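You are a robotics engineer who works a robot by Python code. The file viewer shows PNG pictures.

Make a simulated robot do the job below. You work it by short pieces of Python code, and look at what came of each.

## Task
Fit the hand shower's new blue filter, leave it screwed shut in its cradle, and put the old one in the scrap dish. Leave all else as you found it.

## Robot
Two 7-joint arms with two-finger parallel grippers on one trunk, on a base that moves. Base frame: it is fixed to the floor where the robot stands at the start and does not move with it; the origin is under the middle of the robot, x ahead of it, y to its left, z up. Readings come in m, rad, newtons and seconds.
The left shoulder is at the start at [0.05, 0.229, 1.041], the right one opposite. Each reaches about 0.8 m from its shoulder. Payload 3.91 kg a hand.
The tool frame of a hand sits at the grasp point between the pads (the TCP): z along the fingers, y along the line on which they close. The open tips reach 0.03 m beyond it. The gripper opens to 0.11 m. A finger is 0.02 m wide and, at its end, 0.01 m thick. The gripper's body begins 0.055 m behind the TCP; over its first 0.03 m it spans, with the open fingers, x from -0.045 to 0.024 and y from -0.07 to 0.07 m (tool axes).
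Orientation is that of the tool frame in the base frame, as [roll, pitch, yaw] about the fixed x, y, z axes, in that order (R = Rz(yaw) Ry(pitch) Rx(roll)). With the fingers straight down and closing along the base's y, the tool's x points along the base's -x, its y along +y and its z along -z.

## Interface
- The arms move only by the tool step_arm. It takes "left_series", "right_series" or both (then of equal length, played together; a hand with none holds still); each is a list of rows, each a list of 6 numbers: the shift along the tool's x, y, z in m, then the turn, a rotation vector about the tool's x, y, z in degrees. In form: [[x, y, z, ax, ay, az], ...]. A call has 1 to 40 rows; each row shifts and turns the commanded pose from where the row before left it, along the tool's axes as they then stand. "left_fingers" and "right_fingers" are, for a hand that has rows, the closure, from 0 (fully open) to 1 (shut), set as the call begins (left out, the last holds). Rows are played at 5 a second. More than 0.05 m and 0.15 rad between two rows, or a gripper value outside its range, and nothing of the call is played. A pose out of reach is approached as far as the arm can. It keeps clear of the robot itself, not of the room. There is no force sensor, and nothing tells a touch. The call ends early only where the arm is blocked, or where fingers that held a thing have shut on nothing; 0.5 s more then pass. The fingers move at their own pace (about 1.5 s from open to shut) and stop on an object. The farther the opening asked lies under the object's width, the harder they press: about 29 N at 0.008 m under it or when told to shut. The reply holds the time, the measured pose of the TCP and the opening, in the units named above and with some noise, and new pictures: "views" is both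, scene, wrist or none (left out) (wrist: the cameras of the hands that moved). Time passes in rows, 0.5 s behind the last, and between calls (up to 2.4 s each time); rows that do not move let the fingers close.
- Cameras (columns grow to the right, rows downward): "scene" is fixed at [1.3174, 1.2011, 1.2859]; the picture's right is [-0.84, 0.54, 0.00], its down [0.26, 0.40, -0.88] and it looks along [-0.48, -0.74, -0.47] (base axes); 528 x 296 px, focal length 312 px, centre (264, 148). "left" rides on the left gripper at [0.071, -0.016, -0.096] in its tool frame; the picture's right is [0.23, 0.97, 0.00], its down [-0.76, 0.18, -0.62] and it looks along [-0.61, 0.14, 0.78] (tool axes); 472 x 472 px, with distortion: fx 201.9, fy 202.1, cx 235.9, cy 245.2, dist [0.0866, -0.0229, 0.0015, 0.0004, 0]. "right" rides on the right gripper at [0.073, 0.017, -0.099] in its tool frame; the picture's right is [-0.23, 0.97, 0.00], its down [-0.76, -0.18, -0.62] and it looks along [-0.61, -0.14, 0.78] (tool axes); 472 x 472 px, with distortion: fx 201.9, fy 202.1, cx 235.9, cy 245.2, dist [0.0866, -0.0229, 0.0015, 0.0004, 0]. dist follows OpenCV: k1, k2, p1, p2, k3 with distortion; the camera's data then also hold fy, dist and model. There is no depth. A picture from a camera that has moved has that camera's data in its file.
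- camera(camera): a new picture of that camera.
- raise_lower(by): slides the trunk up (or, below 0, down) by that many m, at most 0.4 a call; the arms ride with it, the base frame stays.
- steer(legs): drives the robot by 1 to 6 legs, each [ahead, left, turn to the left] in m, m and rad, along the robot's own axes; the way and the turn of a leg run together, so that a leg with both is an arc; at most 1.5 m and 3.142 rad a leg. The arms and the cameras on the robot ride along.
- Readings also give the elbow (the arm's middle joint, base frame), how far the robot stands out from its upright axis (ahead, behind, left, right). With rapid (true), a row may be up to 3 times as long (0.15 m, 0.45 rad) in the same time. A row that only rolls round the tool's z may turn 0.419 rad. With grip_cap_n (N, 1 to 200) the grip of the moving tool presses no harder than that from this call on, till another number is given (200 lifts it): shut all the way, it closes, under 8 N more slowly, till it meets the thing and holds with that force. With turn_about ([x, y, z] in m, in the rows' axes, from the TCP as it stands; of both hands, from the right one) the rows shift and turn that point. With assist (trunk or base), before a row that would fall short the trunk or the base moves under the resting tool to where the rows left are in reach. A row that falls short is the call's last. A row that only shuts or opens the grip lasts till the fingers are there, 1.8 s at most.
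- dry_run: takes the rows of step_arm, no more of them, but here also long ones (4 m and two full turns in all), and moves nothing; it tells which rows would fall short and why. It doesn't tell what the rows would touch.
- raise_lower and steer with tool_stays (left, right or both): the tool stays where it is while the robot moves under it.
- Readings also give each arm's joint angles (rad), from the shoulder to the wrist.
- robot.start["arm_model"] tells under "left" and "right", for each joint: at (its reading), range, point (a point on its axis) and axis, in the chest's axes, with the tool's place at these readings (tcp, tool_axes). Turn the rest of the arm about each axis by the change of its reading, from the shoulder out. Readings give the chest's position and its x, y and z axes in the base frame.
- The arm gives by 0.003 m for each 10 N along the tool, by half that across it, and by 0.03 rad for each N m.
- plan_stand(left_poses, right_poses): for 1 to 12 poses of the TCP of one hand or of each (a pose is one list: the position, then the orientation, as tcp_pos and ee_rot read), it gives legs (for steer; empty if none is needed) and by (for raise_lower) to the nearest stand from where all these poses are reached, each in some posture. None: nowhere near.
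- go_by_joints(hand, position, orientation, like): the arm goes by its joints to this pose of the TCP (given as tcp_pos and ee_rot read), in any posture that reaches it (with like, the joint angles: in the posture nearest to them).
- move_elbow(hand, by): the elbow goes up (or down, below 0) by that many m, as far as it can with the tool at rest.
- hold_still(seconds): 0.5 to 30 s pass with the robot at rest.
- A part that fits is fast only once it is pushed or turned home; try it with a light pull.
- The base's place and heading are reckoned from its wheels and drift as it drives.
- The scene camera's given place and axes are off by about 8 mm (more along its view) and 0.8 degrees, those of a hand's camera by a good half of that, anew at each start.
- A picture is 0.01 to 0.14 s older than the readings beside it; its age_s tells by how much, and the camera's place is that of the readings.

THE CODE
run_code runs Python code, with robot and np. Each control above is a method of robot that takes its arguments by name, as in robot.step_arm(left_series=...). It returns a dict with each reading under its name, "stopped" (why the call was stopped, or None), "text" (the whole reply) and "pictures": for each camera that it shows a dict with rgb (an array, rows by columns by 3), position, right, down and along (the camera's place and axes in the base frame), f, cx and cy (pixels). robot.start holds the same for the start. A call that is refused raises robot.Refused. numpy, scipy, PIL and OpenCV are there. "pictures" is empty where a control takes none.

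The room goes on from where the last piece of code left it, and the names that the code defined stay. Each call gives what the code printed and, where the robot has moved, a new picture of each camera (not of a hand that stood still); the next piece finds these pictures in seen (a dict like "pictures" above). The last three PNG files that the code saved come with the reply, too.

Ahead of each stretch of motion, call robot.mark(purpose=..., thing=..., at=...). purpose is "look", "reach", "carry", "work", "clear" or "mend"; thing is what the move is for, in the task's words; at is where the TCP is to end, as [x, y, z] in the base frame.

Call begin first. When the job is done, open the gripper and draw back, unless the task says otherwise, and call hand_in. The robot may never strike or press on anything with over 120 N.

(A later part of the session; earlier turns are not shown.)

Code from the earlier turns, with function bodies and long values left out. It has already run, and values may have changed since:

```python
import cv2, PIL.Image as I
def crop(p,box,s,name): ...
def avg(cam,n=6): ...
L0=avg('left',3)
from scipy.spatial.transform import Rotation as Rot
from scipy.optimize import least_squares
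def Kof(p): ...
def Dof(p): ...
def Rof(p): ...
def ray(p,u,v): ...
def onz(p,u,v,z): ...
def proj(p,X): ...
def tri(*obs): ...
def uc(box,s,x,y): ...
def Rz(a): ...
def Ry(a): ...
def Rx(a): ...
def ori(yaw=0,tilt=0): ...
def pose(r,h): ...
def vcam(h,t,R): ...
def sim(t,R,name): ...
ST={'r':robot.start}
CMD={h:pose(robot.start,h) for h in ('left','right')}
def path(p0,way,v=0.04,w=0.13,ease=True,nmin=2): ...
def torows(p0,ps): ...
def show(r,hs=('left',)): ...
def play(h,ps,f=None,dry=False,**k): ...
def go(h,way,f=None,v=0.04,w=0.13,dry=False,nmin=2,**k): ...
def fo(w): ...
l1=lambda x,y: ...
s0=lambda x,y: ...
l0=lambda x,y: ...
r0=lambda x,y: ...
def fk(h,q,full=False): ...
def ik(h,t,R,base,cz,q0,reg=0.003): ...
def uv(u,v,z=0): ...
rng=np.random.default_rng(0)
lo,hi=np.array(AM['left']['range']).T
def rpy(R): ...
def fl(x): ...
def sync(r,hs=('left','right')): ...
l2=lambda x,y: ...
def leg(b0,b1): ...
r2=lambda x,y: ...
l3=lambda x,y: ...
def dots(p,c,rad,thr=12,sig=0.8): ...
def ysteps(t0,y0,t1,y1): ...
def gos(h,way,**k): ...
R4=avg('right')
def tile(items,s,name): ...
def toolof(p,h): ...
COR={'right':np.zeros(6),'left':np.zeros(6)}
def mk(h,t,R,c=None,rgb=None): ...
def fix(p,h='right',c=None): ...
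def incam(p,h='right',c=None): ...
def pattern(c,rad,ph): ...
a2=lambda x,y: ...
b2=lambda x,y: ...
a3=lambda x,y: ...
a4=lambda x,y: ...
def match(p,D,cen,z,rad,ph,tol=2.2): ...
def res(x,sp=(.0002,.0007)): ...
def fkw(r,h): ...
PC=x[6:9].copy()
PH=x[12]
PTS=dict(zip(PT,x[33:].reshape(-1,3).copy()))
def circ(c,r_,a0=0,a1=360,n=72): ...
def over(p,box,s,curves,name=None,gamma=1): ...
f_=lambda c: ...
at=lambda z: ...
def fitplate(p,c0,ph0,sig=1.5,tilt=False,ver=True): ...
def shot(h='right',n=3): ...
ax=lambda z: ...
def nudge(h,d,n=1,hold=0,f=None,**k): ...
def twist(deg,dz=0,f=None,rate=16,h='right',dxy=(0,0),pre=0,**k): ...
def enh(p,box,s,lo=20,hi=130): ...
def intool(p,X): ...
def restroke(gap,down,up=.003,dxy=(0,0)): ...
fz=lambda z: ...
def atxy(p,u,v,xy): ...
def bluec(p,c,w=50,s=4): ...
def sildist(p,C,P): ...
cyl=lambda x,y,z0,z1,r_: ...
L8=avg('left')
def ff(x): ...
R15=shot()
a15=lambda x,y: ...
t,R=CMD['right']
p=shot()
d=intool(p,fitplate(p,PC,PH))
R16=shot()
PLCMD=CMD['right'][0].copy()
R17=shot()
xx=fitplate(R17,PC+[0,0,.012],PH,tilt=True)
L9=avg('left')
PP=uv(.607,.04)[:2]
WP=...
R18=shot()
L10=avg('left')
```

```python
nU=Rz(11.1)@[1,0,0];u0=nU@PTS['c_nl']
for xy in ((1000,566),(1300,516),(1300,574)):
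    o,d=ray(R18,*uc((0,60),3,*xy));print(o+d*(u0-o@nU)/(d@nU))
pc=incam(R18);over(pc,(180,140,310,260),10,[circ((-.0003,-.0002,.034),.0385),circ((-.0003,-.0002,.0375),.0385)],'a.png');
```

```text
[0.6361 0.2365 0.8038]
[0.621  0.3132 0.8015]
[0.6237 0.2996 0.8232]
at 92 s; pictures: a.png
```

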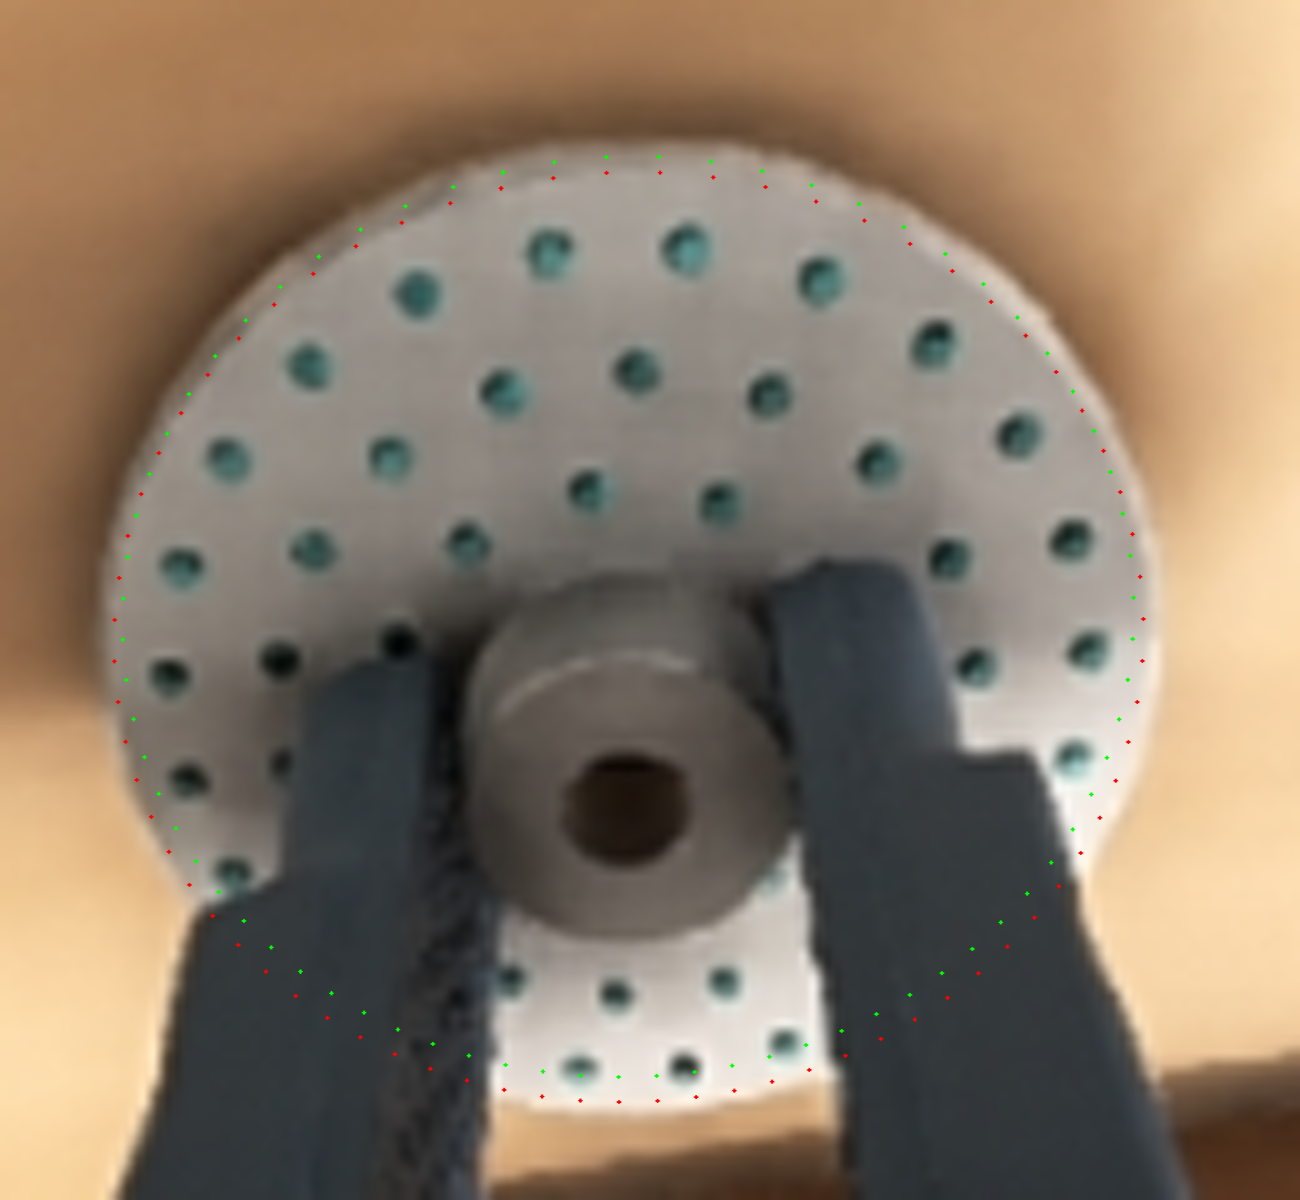

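```python
r=gos('right',[(CMD['right'][0]+[0,0,-.013],ori(11))],v=.005)
p=shot();print(p['tool'][0]);PPCMD=CMD['right'][0].copy()
robot.mark(purpose='clear',thing="hand shower's face plate",at=fl(PPCMD))
r=nudge('right',(0,0,0),1,f=fo(.045))
R19=shot();PPX=fitplate(R19,np.r_[PP,.802],PH-np.radians(3),tilt=True)
bb=np.array([.2205,.2259,.3306]);qL=np.array(r['left_joint angles']);Bm=Rz(np.degrees(bb[2]));o_=np.array([bb[0],bb[1],1.132])
for t,y in (((.688,.325,.98),0),((.66,.35,1.02),0),((.688,.325,.88),0)):
    q,e1,e2=ik('left',t,ori(y),bb,1.132,np.array([1.5,0,-1.6,1.2,-1.6,1.5,-2.2]));print(t,q,e1,e2,'| same branch',ik('left',t,ori(y),bb,1.132,qL)[1:])
q,_,_=ik('left',(.67,.34,1.0),ori(0),bb,1.132,np.array([1.5,0,-1.6,1.2,-1.6,1.5,-2.2]))
for s_ in np.linspace(0,1,9):
    T,R,P=fk('left',qL+(q-qL)*s_,True);print(Bm@T+o_,Bm@R[:,2],Bm@P[3]+o_)
```

```text
t 93.1 stopped None
right [0.5897 0.1531 0.8347] err mm [ 0.9469  0.0681 -0.3   ] rot err [ 0.12 -0.15  0.38] w 0.0227 q [1.431, 0.944, -1.826, 2.253, -1.874, 1.342, -1.655] elb [0.6035, -0.1393, 1.0985]
[0.5892 0.1524 0.8357]
t 93.9 stopped None
right [0.5897 0.1534 0.8346] err mm [ 0.9469  0.3681 -0.4   ] rot err [ 0.12 -0.15  0.38] w 0.0444 q [1.431, 0.942, -1.826, 2.253, -1.874, 1.342, -1.653] elb [0.6035, -0.1393, 1.0985]
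plate n 11 rms 0.47 world [0.5891 0.1555 0.8032] ph [98.08 -0.4  -0.75] in tool mm [-0.5035  2.7036 32.4583]
(0.688, 0.325, 0.98) [ 1.6308  0.0331 -1.5293  1.2766 -1.526   1.6296 -2.226 ] 0.0 0.0 | same branch (np.float64(0.1054), np.float64(0.4098))
(0.66, 0.35, 1.02) [ 1.6921  0.1507 -1.4807  1.4379 -1.4655  1.6933 -2.173 ] 0.0 0.0 | same branch (np.float64(0.076), np.float64(0.3284))
(0.688, 0.325, 0.88) [ 1.4744  0.0281 -1.6405  1.2625 -1.6411  1.4727 -2.2309] 0.0 0.0 | same branch (np.float64(0.1344), np.float64(0.4233))
[0.5277 0.5643 1.091 ] [ 0.4166 -0.083  -0.9053] [0.1869 0.7253 1.2913]
[0.5135 0.6572 1.0979] [ 0.4988 -0.0907 -0.862 ] [0.128  0.7452 1.2327]
[0.5042 0.7061 1.068 ] [ 0.5405 -0.1893 -0.8198] [0.109  0.7567 1.1562]
[0.5235 0.703  1.0219] [ 0.5334 -0.3528 -0.7688] [0.1342 0.7595 1.0821]
[0.5687 0.651  0.9862] [ 0.4502 -0.5253 -0.7221] [0.1974 0.7521 1.03  ]
[0.6179 0.565  0.974 ] [ 0.2871 -0.6303 -0.7213] [0.2829 0.7315 1.0133]
[0.6505 0.4685 0.9791] [ 0.0974 -0.5933 -0.799 ] [0.3706 0.695  1.0356]
[0.6635 0.3875 0.9885] [-0.0234 -0.3748 -0.9268] [0.4411 0.6415 1.09  ]
[0.67 0.34 1.  ] [-0.  0. -1.] [0.4811 0.5722 1.1614]
at 94 s; pictures: scene, right
```

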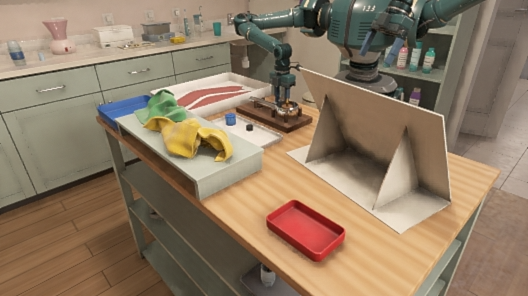

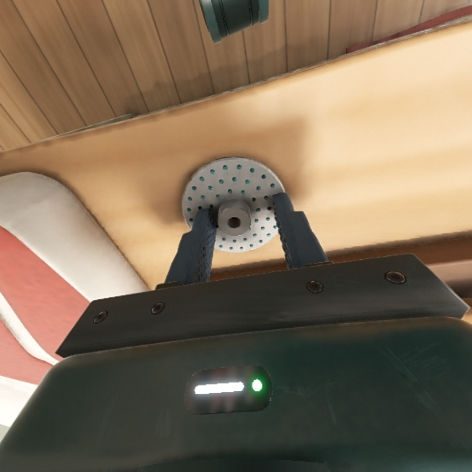

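```python
R19=shot()
c_=onz(R19,233.5,209,.802);PPX=fitplate(R19,c_,PH,tilt=True)
crop(R19,(150,130,330,280),8,'a.png');S3=avg('scene');crop(S3,(230,80,330,140),14,'b.png');L11=avg('left');crop(L11,(0,60,160,200),8,'c.png')
```

```text
plate n 42 rms 0.23 world [0.5905 0.1465 0.8028] ph [98.13 -0.12  0.21] in tool mm [-0.0838 -6.3931 32.8098]
at 94 s; pictures: a.png, b.png, c.png
```

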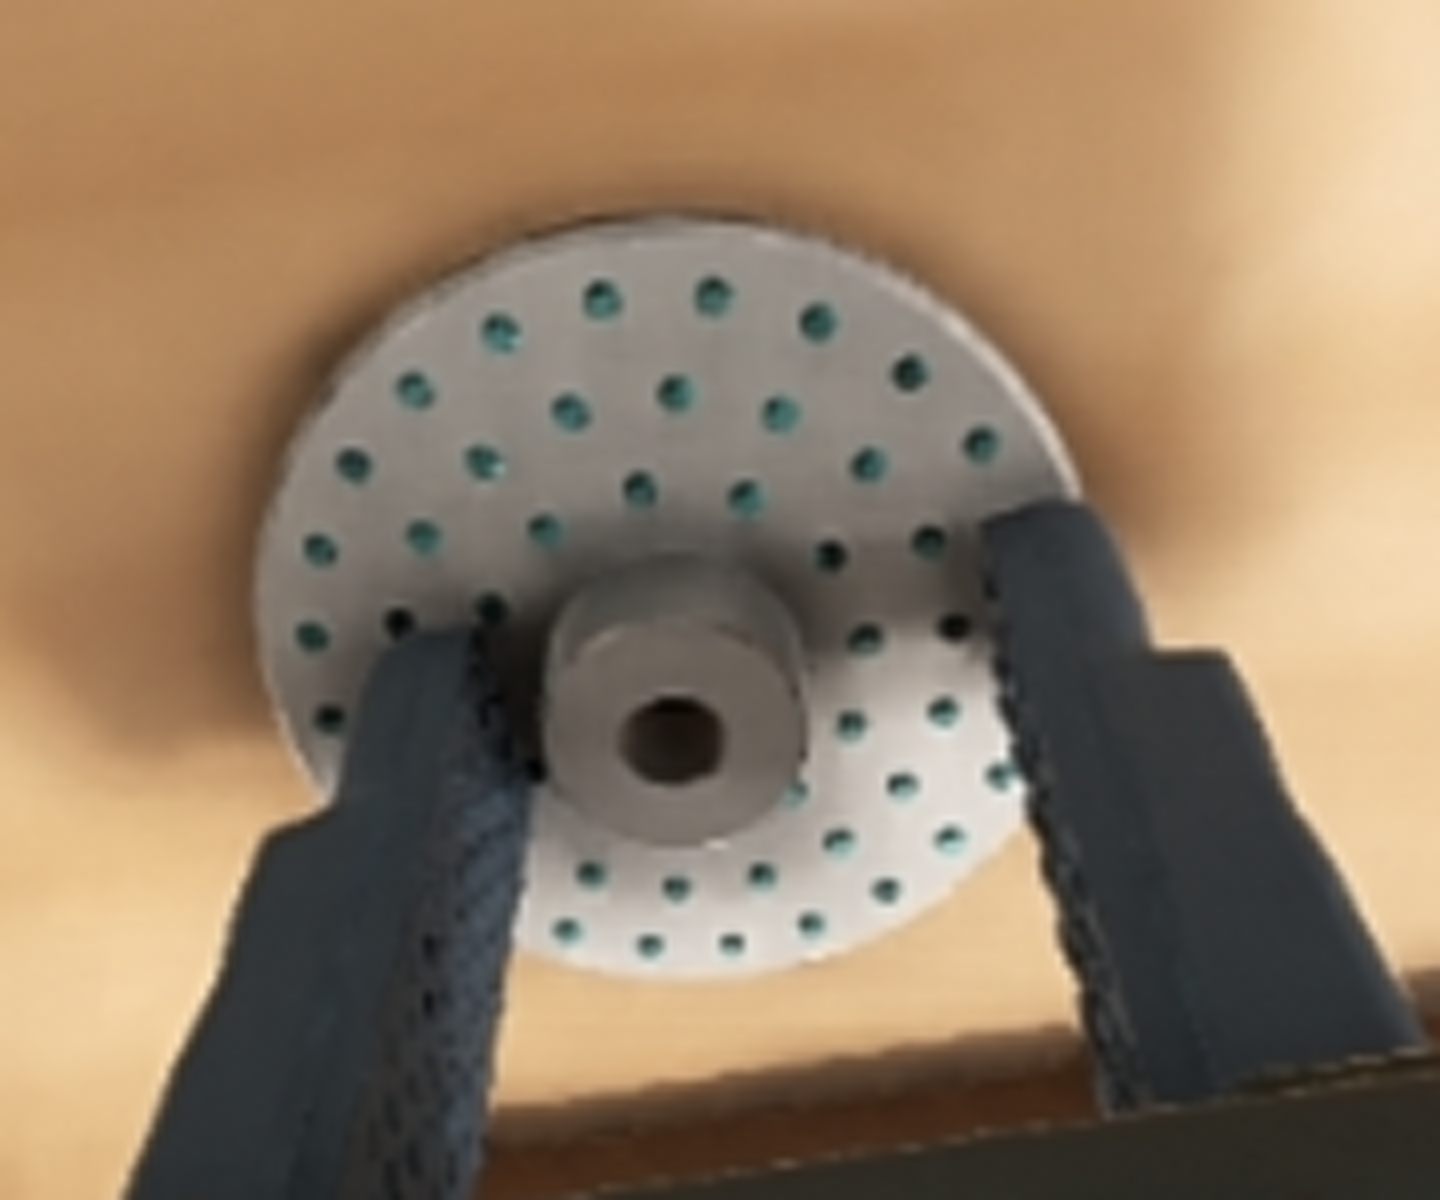

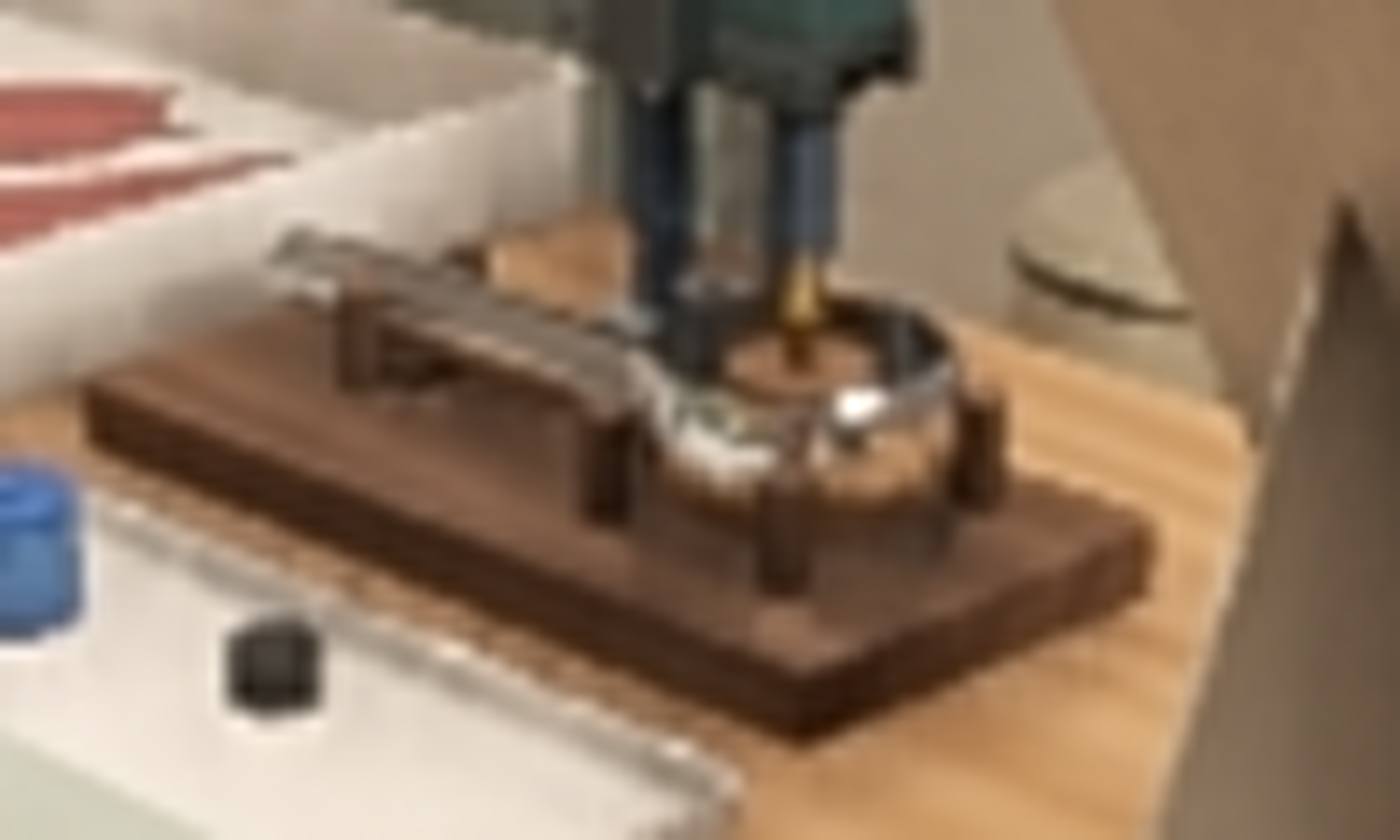

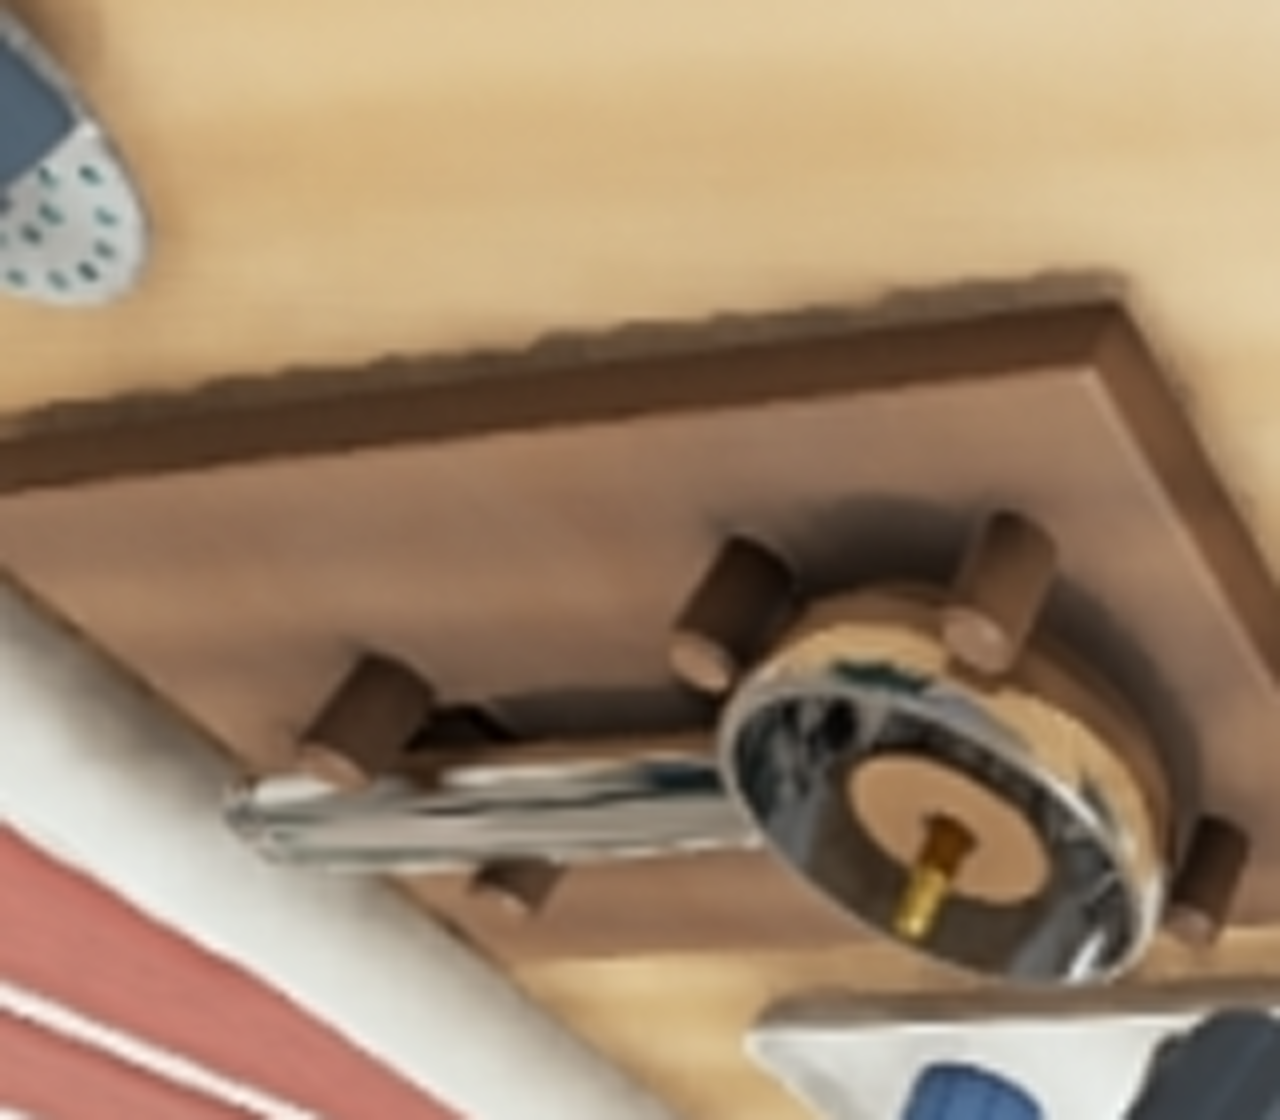

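```python
handpts=np.array([(0,.07,.03),(0,-.07,.03),(-.045,.08,-.055),(-.045,-.08,-.055),(.03,.08,-.055),(.03,-.08,-.055),(.1,-.016,-.096),(-.05,0,-.15)])
def easel_clear(P):
    g=np.array([(.625+.125*s,y,.80+.275*s) for s in np.linspace(0,1,30) for y in np.linspace(.50,.95,40)])
    return np.linalg.norm(P[:,None]-g[None],axis=2).min()
def chk(q0,q1):
    Ts=[];P=[]
    for s_ in np.linspace(0,1,21):
        T,R=fk('left',q0+(q1-q0)*s_);T=Bm@T+o_;R=Bm@R;Ts.append(T);P.append(handpts@R.T+T)
    Ts=np.array(Ts);a,b_=Ts[0],Ts[-1];u=np.clip((Ts-a)@(b_-a)/((b_-a)@(b_-a)),0,1)
    return round(np.linalg.norm(Ts-a-u[:,None]*(b_-a),axis=1).max(),3),round(min(a[2],b_[2])-Ts[:,2].min(),3),round(easel_clear(np.concatenate(P)),3)
for t in ((.63,.335,1.03),(.66,.33,1.02)):
    print(t);seen_=[]
    for i in range(40):
        q,e1,e2=ik('left',t,ori(0),bb,1.132,rng.uniform(lo,hi))
        if e1<1e-3 and e2<1e-2 and all(np.abs(q-z).max()>.25 for z in seen_):
            seen_.append(q);print(q.round(2),chk(qL,q))
```

```text
(0.63, 0.335, 1.03)
[ 1.43  0.08 -1.12  1.56  1.41 -2.01  1.08] (np.float64(0.284), np.float64(0.012), np.float64(0.003))
[ 1.72  0.17 -1.47  1.56 -1.42  1.69 -2.06] (np.float64(0.134), np.float64(0.022), np.float64(0.061))
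[ 1.85  0.17 -1.63  1.56  1.84 -1.57  1.05] (np.float64(0.242), np.float64(0.0), np.float64(0.009))
[ 2.21  0.07 -2.06  1.56  2.26 -1.23  0.87] (np.float64(0.218), np.float64(0.0), np.float64(0.035))
[ 2.39 -0.06 -2.3   1.56 -0.58  1.07 -2.45] (np.float64(0.091), np.float64(0.008), np.float64(0.082))
(0.66, 0.33, 1.02)
[ 1.93  0.08 -1.79  1.41  1.96 -1.45  0.94] (np.float64(0.245), np.float64(0.001), np.float64(0.008))
[ 1.87  0.09 -1.71  1.41 -1.26  1.51 -2.18] (np.float64(0.136), np.float64(0.011), np.float64(0.034))
[ 1.4   0.01 -1.09  1.41  1.3  -2.01  0.97] (np.float64(0.307), np.float64(0.023), np.float64(0.002))
[ 2.25 -0.06 -2.22  1.41 -0.71  1.16 -2.42] (np.float64(0.106), np.float64(0.008), np.float64(0.051))
[ 2.46 -0.29 -2.56  1.41 -0.19  1.02 -2.75] (np.float64(0.117), np.float64(0.026), np.float64(0.072))
at 94 s; pictures: none, as the robot has not moved
```

```python
tL=(.63,.34,1.03)
qT,e1,e2=ik('left',tL,ori(0),bb,1.132,np.array([1.95,.17,-1.75,1.56,-1.2,1.5,-2.1]));print(qT,e1,e2,chk(qL,qT))
robot.mark(purpose='reach',thing='old filter',at=[.688,.325,.875])
try:
    r=robot.go_by_joints(hand='left',position=fl(tL),orientation=rpy(ori(0)),like=fl(qT));print(r['text']);sync(r,('left',))
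except robot.Refused as e: print('refused',e)
```

```text
[ 1.9402  0.1717 -1.7375  1.5645 -1.205   1.4788 -2.1269] 0.0 0.0 (np.float64(0.12), np.float64(0.0), np.float64(0.065))
clock: 98.7
left_tcp_pos: [0.6297, 0.3406, 1.0297]
left_ee_rot: [3.141, 0.0, 3.141]
left_grip_width: 0.1098
left_joint angles: [1.915, 0.176, -1.707, 1.564, -1.23, 1.503, -2.119]
left_elbow: [0.4569, 0.5866, 1.2312]
right_tcp_pos: [0.5897, 0.1532, 0.8346]
right_ee_rot: [3.14, 0.003, -2.943]
right_grip_width: 0.0451
right_joint angles: [1.454, 0.939, -1.852, 2.253, -1.869, 1.328, -1.649]
right_elbow: [0.6061, -0.136, 1.1031]
trunk travel left (down, up): [-0.352, 0.151]
robot x, y, heading: [0.2187, 0.2233, 0.331]
stands out: [0.472, 0.295, 0.321, 0.532]
chest position: [0.2201, 0.226, 1.1315]
chest axes: [[0.9459, 0.3246, 0.0003], [-0.3246, 0.9459, -0.0001], [-0.0003, 0.0, 1.0]]
at 99 s; pictures: scene, left
```

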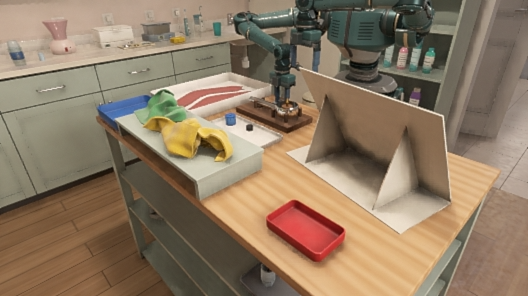

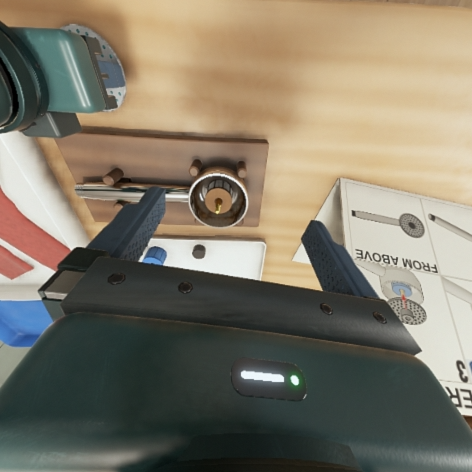

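```python
L12=avg('left')
pc=incam(R4)
def onx(p,u,v,x):
    o,d=ray(p,u,v);return o+d*(x-o[0])/d[0]
for xy in ((197,198),(380,165),(515,430),(630,428)): print(onx(pc,*uc((262,180),14,*xy),.0097))
for xy in ((445,193),(270,245),(195,500),(65,565)): print(onx(pc,*uc((175,195),14,*xy),.0097))
crop(L12,(130,125,350,285),7,'a.png')
tile([(L0,(135,175,185,235)),(L0,(290,205,340,265))],14,'b.png')
```

```text
[0.0097 0.0257 0.0301]
[0.0097 0.0344 0.0295]
[0.0097 0.035  0.0028]
[0.0097 0.0392 0.0013]
[ 0.0097 -0.0248  0.0298]
[ 0.0097 -0.0342  0.0279]
[ 0.0097 -0.0334  0.0041]
[ 0.0097 -0.0389  0.0006]
at 99 s; pictures: a.png, b.png
```

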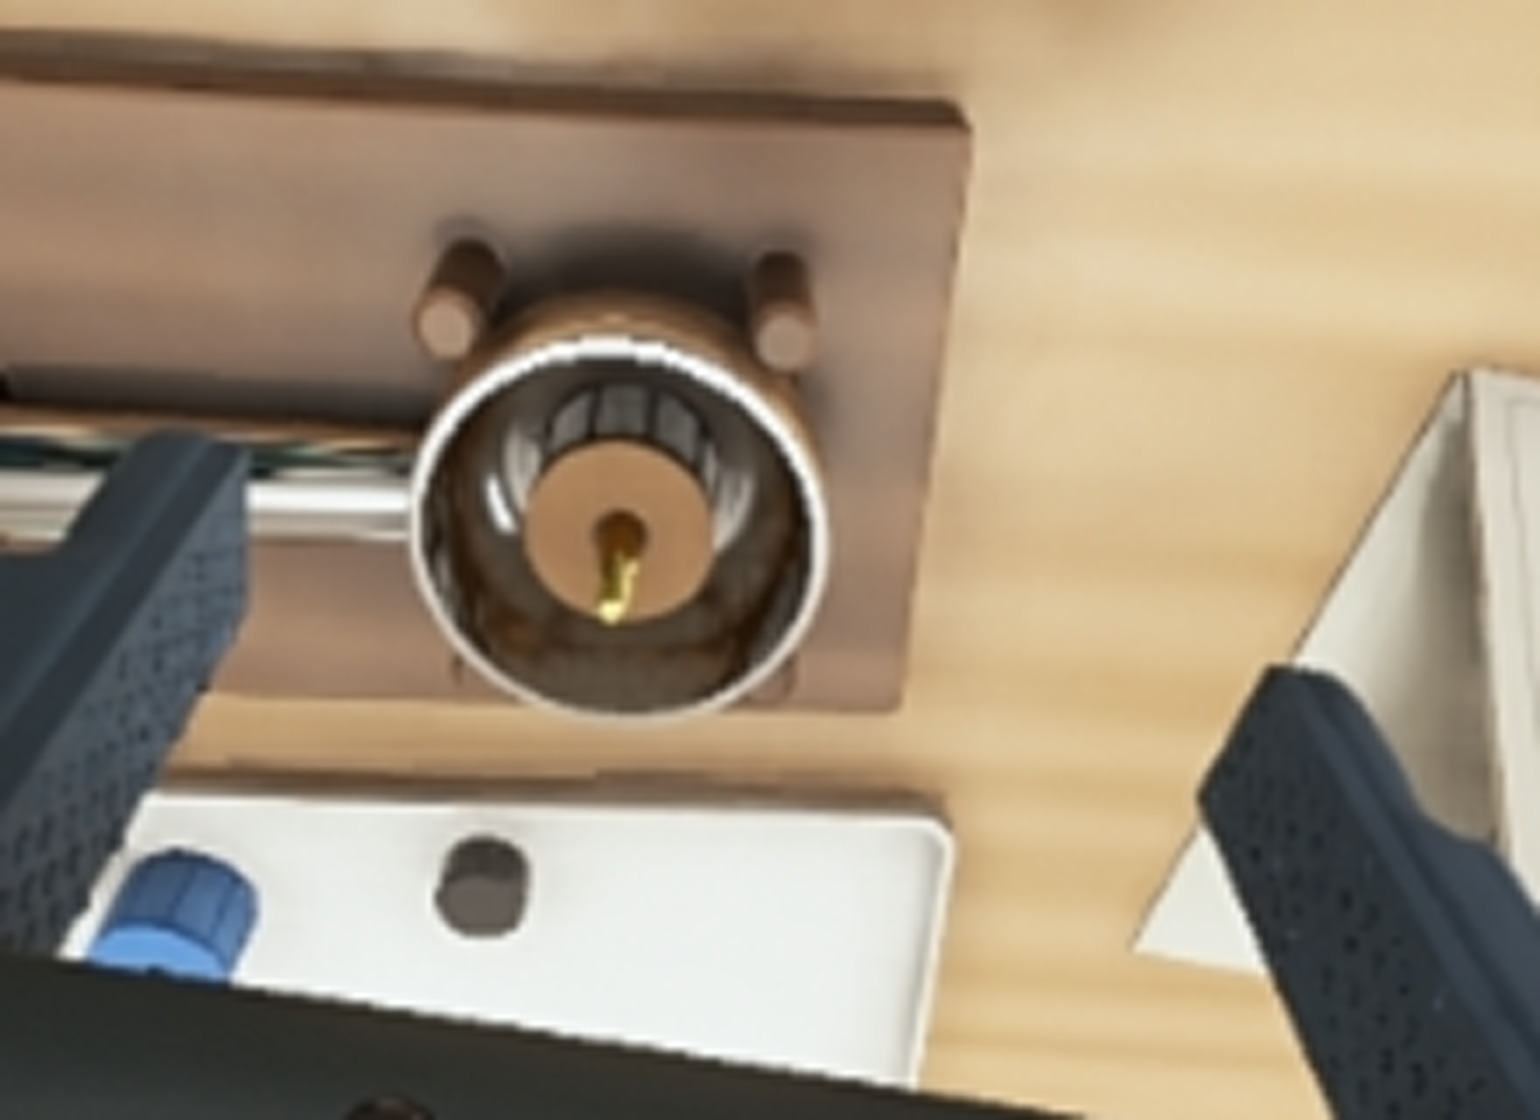

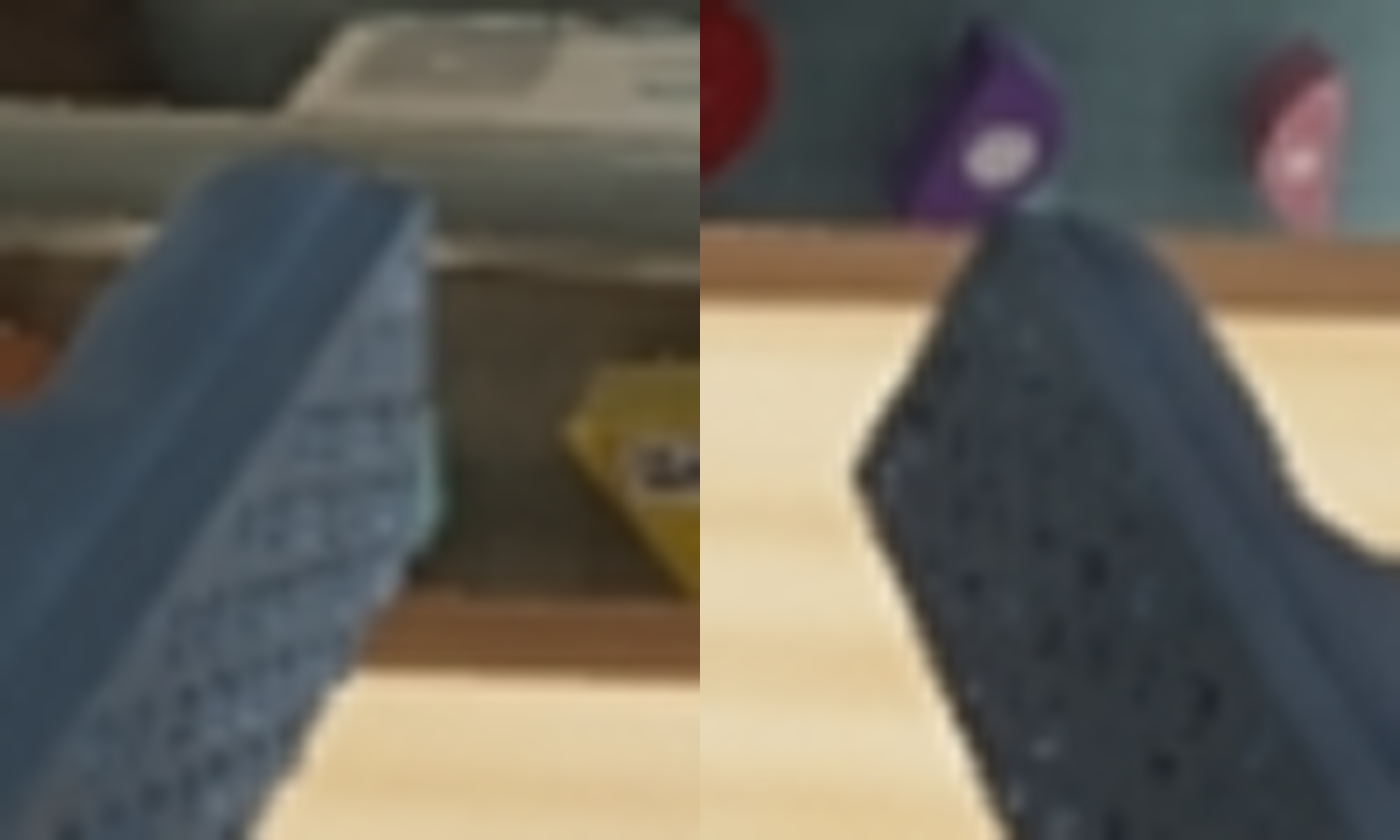

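```python
def play2(pl,pr,fL=None,fR=None,dry=False,**k):
    n=max(len(pl),len(pr));pl=pl+[pl[-1]]*(n-len(pl));pr=pr+[pr[-1]]*(n-len(pr))
    a=dict(left_series=torows(CMD['left'],pl),right_series=torows(CMD['right'],pr))
    d=robot.dry_run(**a)['text']
    if dry: return d
    if 'would fall short' in d: raise RuntimeError(d)
    if fL is not None:a['left_fingers']=float(fL)
    if fR is not None:a['right_fingers']=float(fR)
    r=robot.step_arm(**a,**k);ST['r']=r;CMD['left']=pl[-1];CMD['right']=pr[-1];show(r,('left','right'))
    if r['stopped'] or 'out of reach' in r['text']: print(r['text']);sync(r)
    return r
CMD['left']=(np.array(tL),ori(0))
t0=CMD['right'][0];FP=np.array([.8725,.2188])
pr=path(CMD['right'],[(t0+[0,0,.05],ori(11)),((.63,.14,.93),ori(11)),((.78,.15,.935),ori(11)),((.865,.21,.915),ori(11)),((*FP,.895),ori(11)),((*FP,.878),ori(11))],v=.03)
pl=path(CMD['left'],[((.68,.328,.985),ori(8)),((.688,.325,.935),ori(11))],v=.022)
pl=[CMD['left']]*(len(pr)-len(pl))+pl
print(len(pr),[round(np.linalg.norm((a[0]-b_[0])[:2]),3) for a,b_ in zip(pl,pr)])
robot.mark(purpose='reach',thing='old filter (left hand) and new blue filter (right hand)',at=[.688,.325,.88])
r=play2(pl,pr,fL=fo(.05),fR=fo(.056))
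R20=shot();L13=avg('left')
crop(L13,(120,100,340,290),7,'a.png');crop(R20,(140,110,360,290),6,'b.png')
```

```text
16 [np.float64(0.191), np.float64(0.191), np.float64(0.192), np.float64(0.196), np.float64(0.199), np.float64(0.201), np.float64(0.206), np.float64(0.215), np.float64(0.223), np.float64(0.227), np.float64(0.22), np.float64(0.213), np.float64(0.212), np.float64(0.214), np.float64(0.214), np.float64(0.213)]
t 102.4 stopped None
left [0.688  0.3246 0.9353] err mm [ 0.  -0.4  0.3] rot err [ 0.15 -0.32 -0.19] w 0.0497 q [1.737, 0.014, -1.822, 1.288, -1.344, 1.379, -2.051] elb [0.487, 0.5438, 1.1792]
right [0.8716 0.2196 0.8758] err mm [-0.9  0.8 -2.2] rot err [ 0.1  -0.04  0.38] w 0.0558 q [1.508, 0.41, -1.689, 0.876, -1.524, 1.422, -2.543] elb [0.6522, 0.0222, 1.1095]
at 102 s; pictures: scene, right, left, a.png, b.png
```

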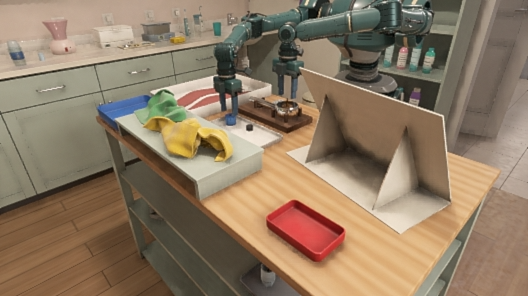

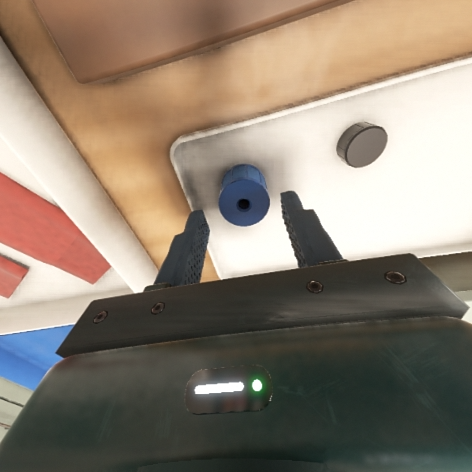

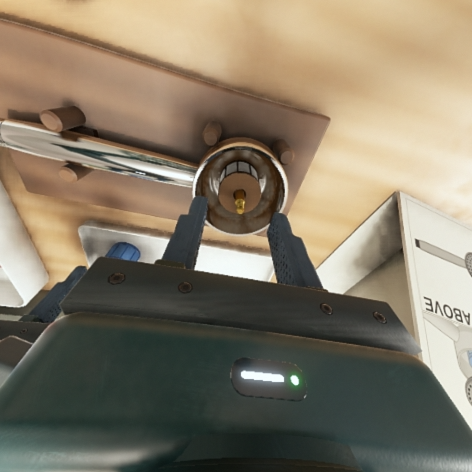

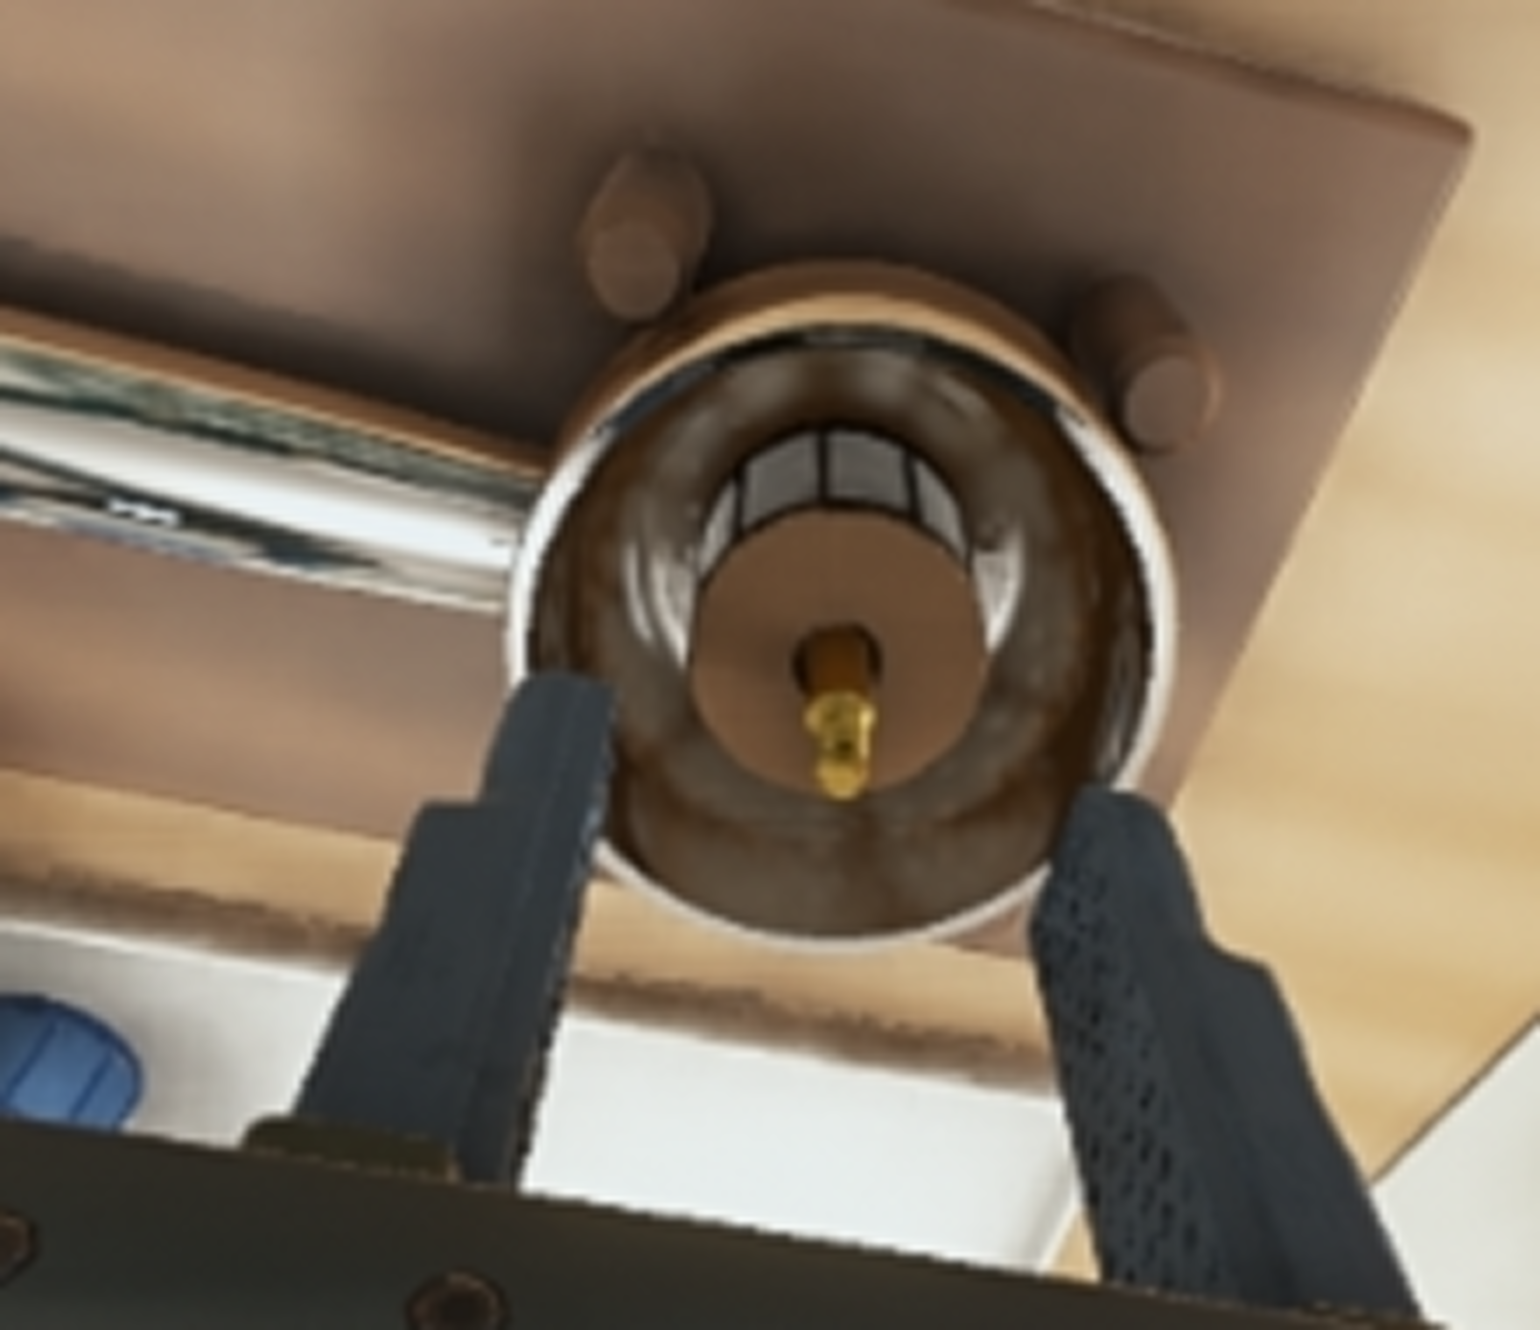

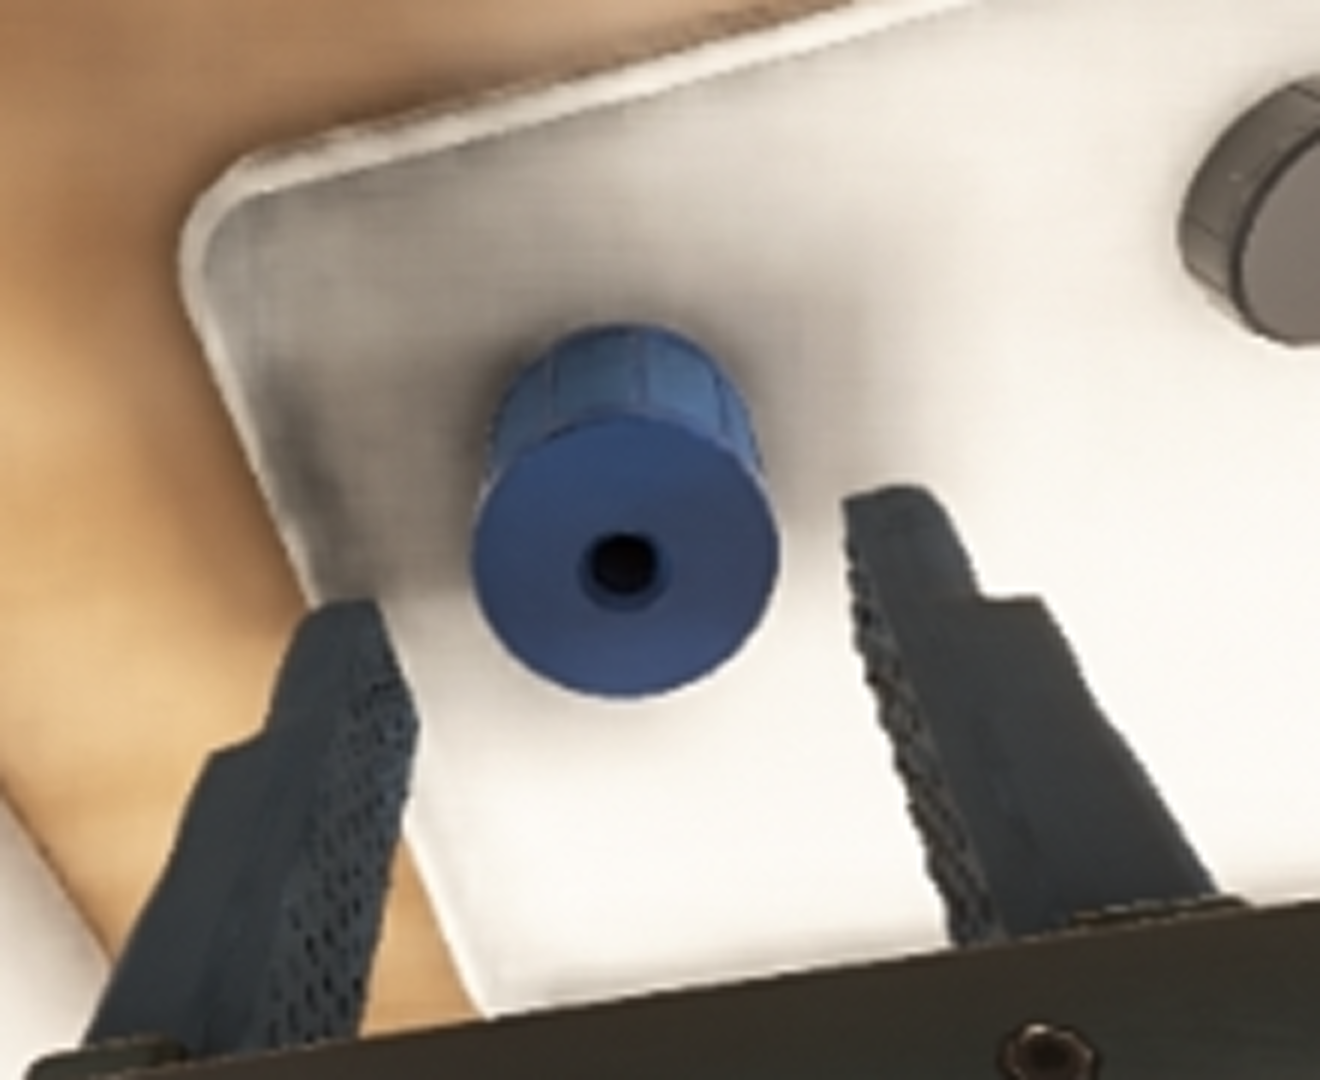

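```python
a12=lambda x,y:uc((130,125),7,x,y);a13=lambda x,y:uc((120,100),7,x,y);a10=lambda x,y:uc((50,85),8,x,y)
STUD=np.array([.688,.3246,.8958])
PW=dict(PTS);PW['stud']=STUD
OB=[(L12,dict(c_nl=a12(972,128),c_fl=a12(897,710),p_nr=a12(445,325),p_nl=a12(784,340),stud=a12(611,608))),
    (L13,dict(c_nl=a13(1477,130),p_nr=a13(634,268),p_nl=a13(1164,402),stud=a13(841,776),c_fr=(28.5,192))),
    (L10,dict(c_nl=a10(692,171),c_fl=a10(1005,712),p_nr=a10(301,460),p_nl=a10(576,438),stud=a10(510,727)))]
tipsL=[(uc((135,175),14,433,195),(1,-1,.1098)),(uc((135,175),14,425,545),(-1,-1,.1098)),(uc((290,205),14,295,210),(1,1,.1098)),(uc((290,205),14,150,475),(-1,1,.1098)),
       (a13(615,688),(1,-1,.0497)),(a13(1083,787),(1,1,.0497)),(a13(1028,922),(-1,1,.0497))]
def resL(x):
    c=x[:6];off=x[6:9];out=[c[:3]/.005,c[3:]/.01,off/.006,x[9:]/np.tile([.0007]*3+[.002]*3,3)]
    for (v,ob),d in zip(OB,x[9:].reshape(-1,6)):
        t,R=toolof(v,'left');cm=mk('left',t+off+d[:3],Rot.from_rotvec(d[3:]).as_matrix()@R,c)
        for k,o in ob.items(): out.append((proj(cm,PW[k])[0]-o)/.6)
    pc=incam(L0,'left',c)
    for uv_,(a,s_,w) in tipsL: out.append((proj(pc,[a*.0097,s_*(w/2+.0004),.03])[0]-uv_)/.4)
    return np.concatenate(out)
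s=least_squares(resL,np.zeros(27),x_scale=.001);xl=s.x;print(xl[:6],xl[6:9],xl[9:].reshape(-1,6),s.fun[27:].round(1),np.sqrt(np.diag(np.linalg.inv(s.jac.T@s.jac)))[:9])
COR['left']=xl[:6].copy();OFFL=xl[6:9].copy();CLs=[]
for (v,ob),d in zip(OB,xl[9:].reshape(-1,6)):
    t,R=toolof(v,'left');CLs.append(mk('left',t+OFFL+d[:3],Rot.from_rotvec(d[3:]).as_matrix()@R,None,v['rgb']))
OF=tri((CLs[0],*a12(618,533)),(CLs[1],*a13(838,661)),(CLs[2],*a10(550,630)));print(OF,intool(CLs[1],OF[0]),intool(CLs[1],STUD))
sz=lambda z:np.r_[STUD[:2],z]
over(CLs[1],(180,130,300,250),10,[circ(sz(OF[0][2]),.0197),circ(sz(OF[0][2]-.035),.0197),circ(sz(.870),.040),circ(sz(.8958),.003,n=16)],'a.png');
```

```text
[ 0.0052 -0.0042 -0.0103 -0.0067 -0.      0.0036] [-0.001  -0.0004 -0.0006] [[ 0.0001  0.0002  0.0001  0.0005 -0.0002  0.0001]
 [ 0.0002 -0.0007 -0.     -0.0009 -0.0009 -0.0009]
 [-0.0003  0.0005 -0.0001  0.0011  0.0009  0.0007]] [-0.2  0.2  0.5 -0.1 -0.   0.2  1.   0.1 -0.9 -0.  -1.3  1.  -0.2 -0.7  1.7 -0.4 -0.7 -0.  -0.3  0.2  0.3 -1.9  2.4 -0.5 -0.5  0.8  0.7  0.7 -1.2
  0.6 -0.9  1.1  0.2 -1.5  0.7 -1.5  0.1  0.1  1.8  0.6 -0.7 -0.9 -1.2  2.1] [0.0005 0.0005 0.0005 0.0027 0.0036 0.0018 0.0007 0.0006 0.0009]
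(array([0.6875, 0.3248, 0.8654]), array([0.0002, 0.0002, 0.0001])) [0.0004 0.0009 0.0702] [-0.0002  0.0006  0.0398]
at 102 s; pictures: a.png
```

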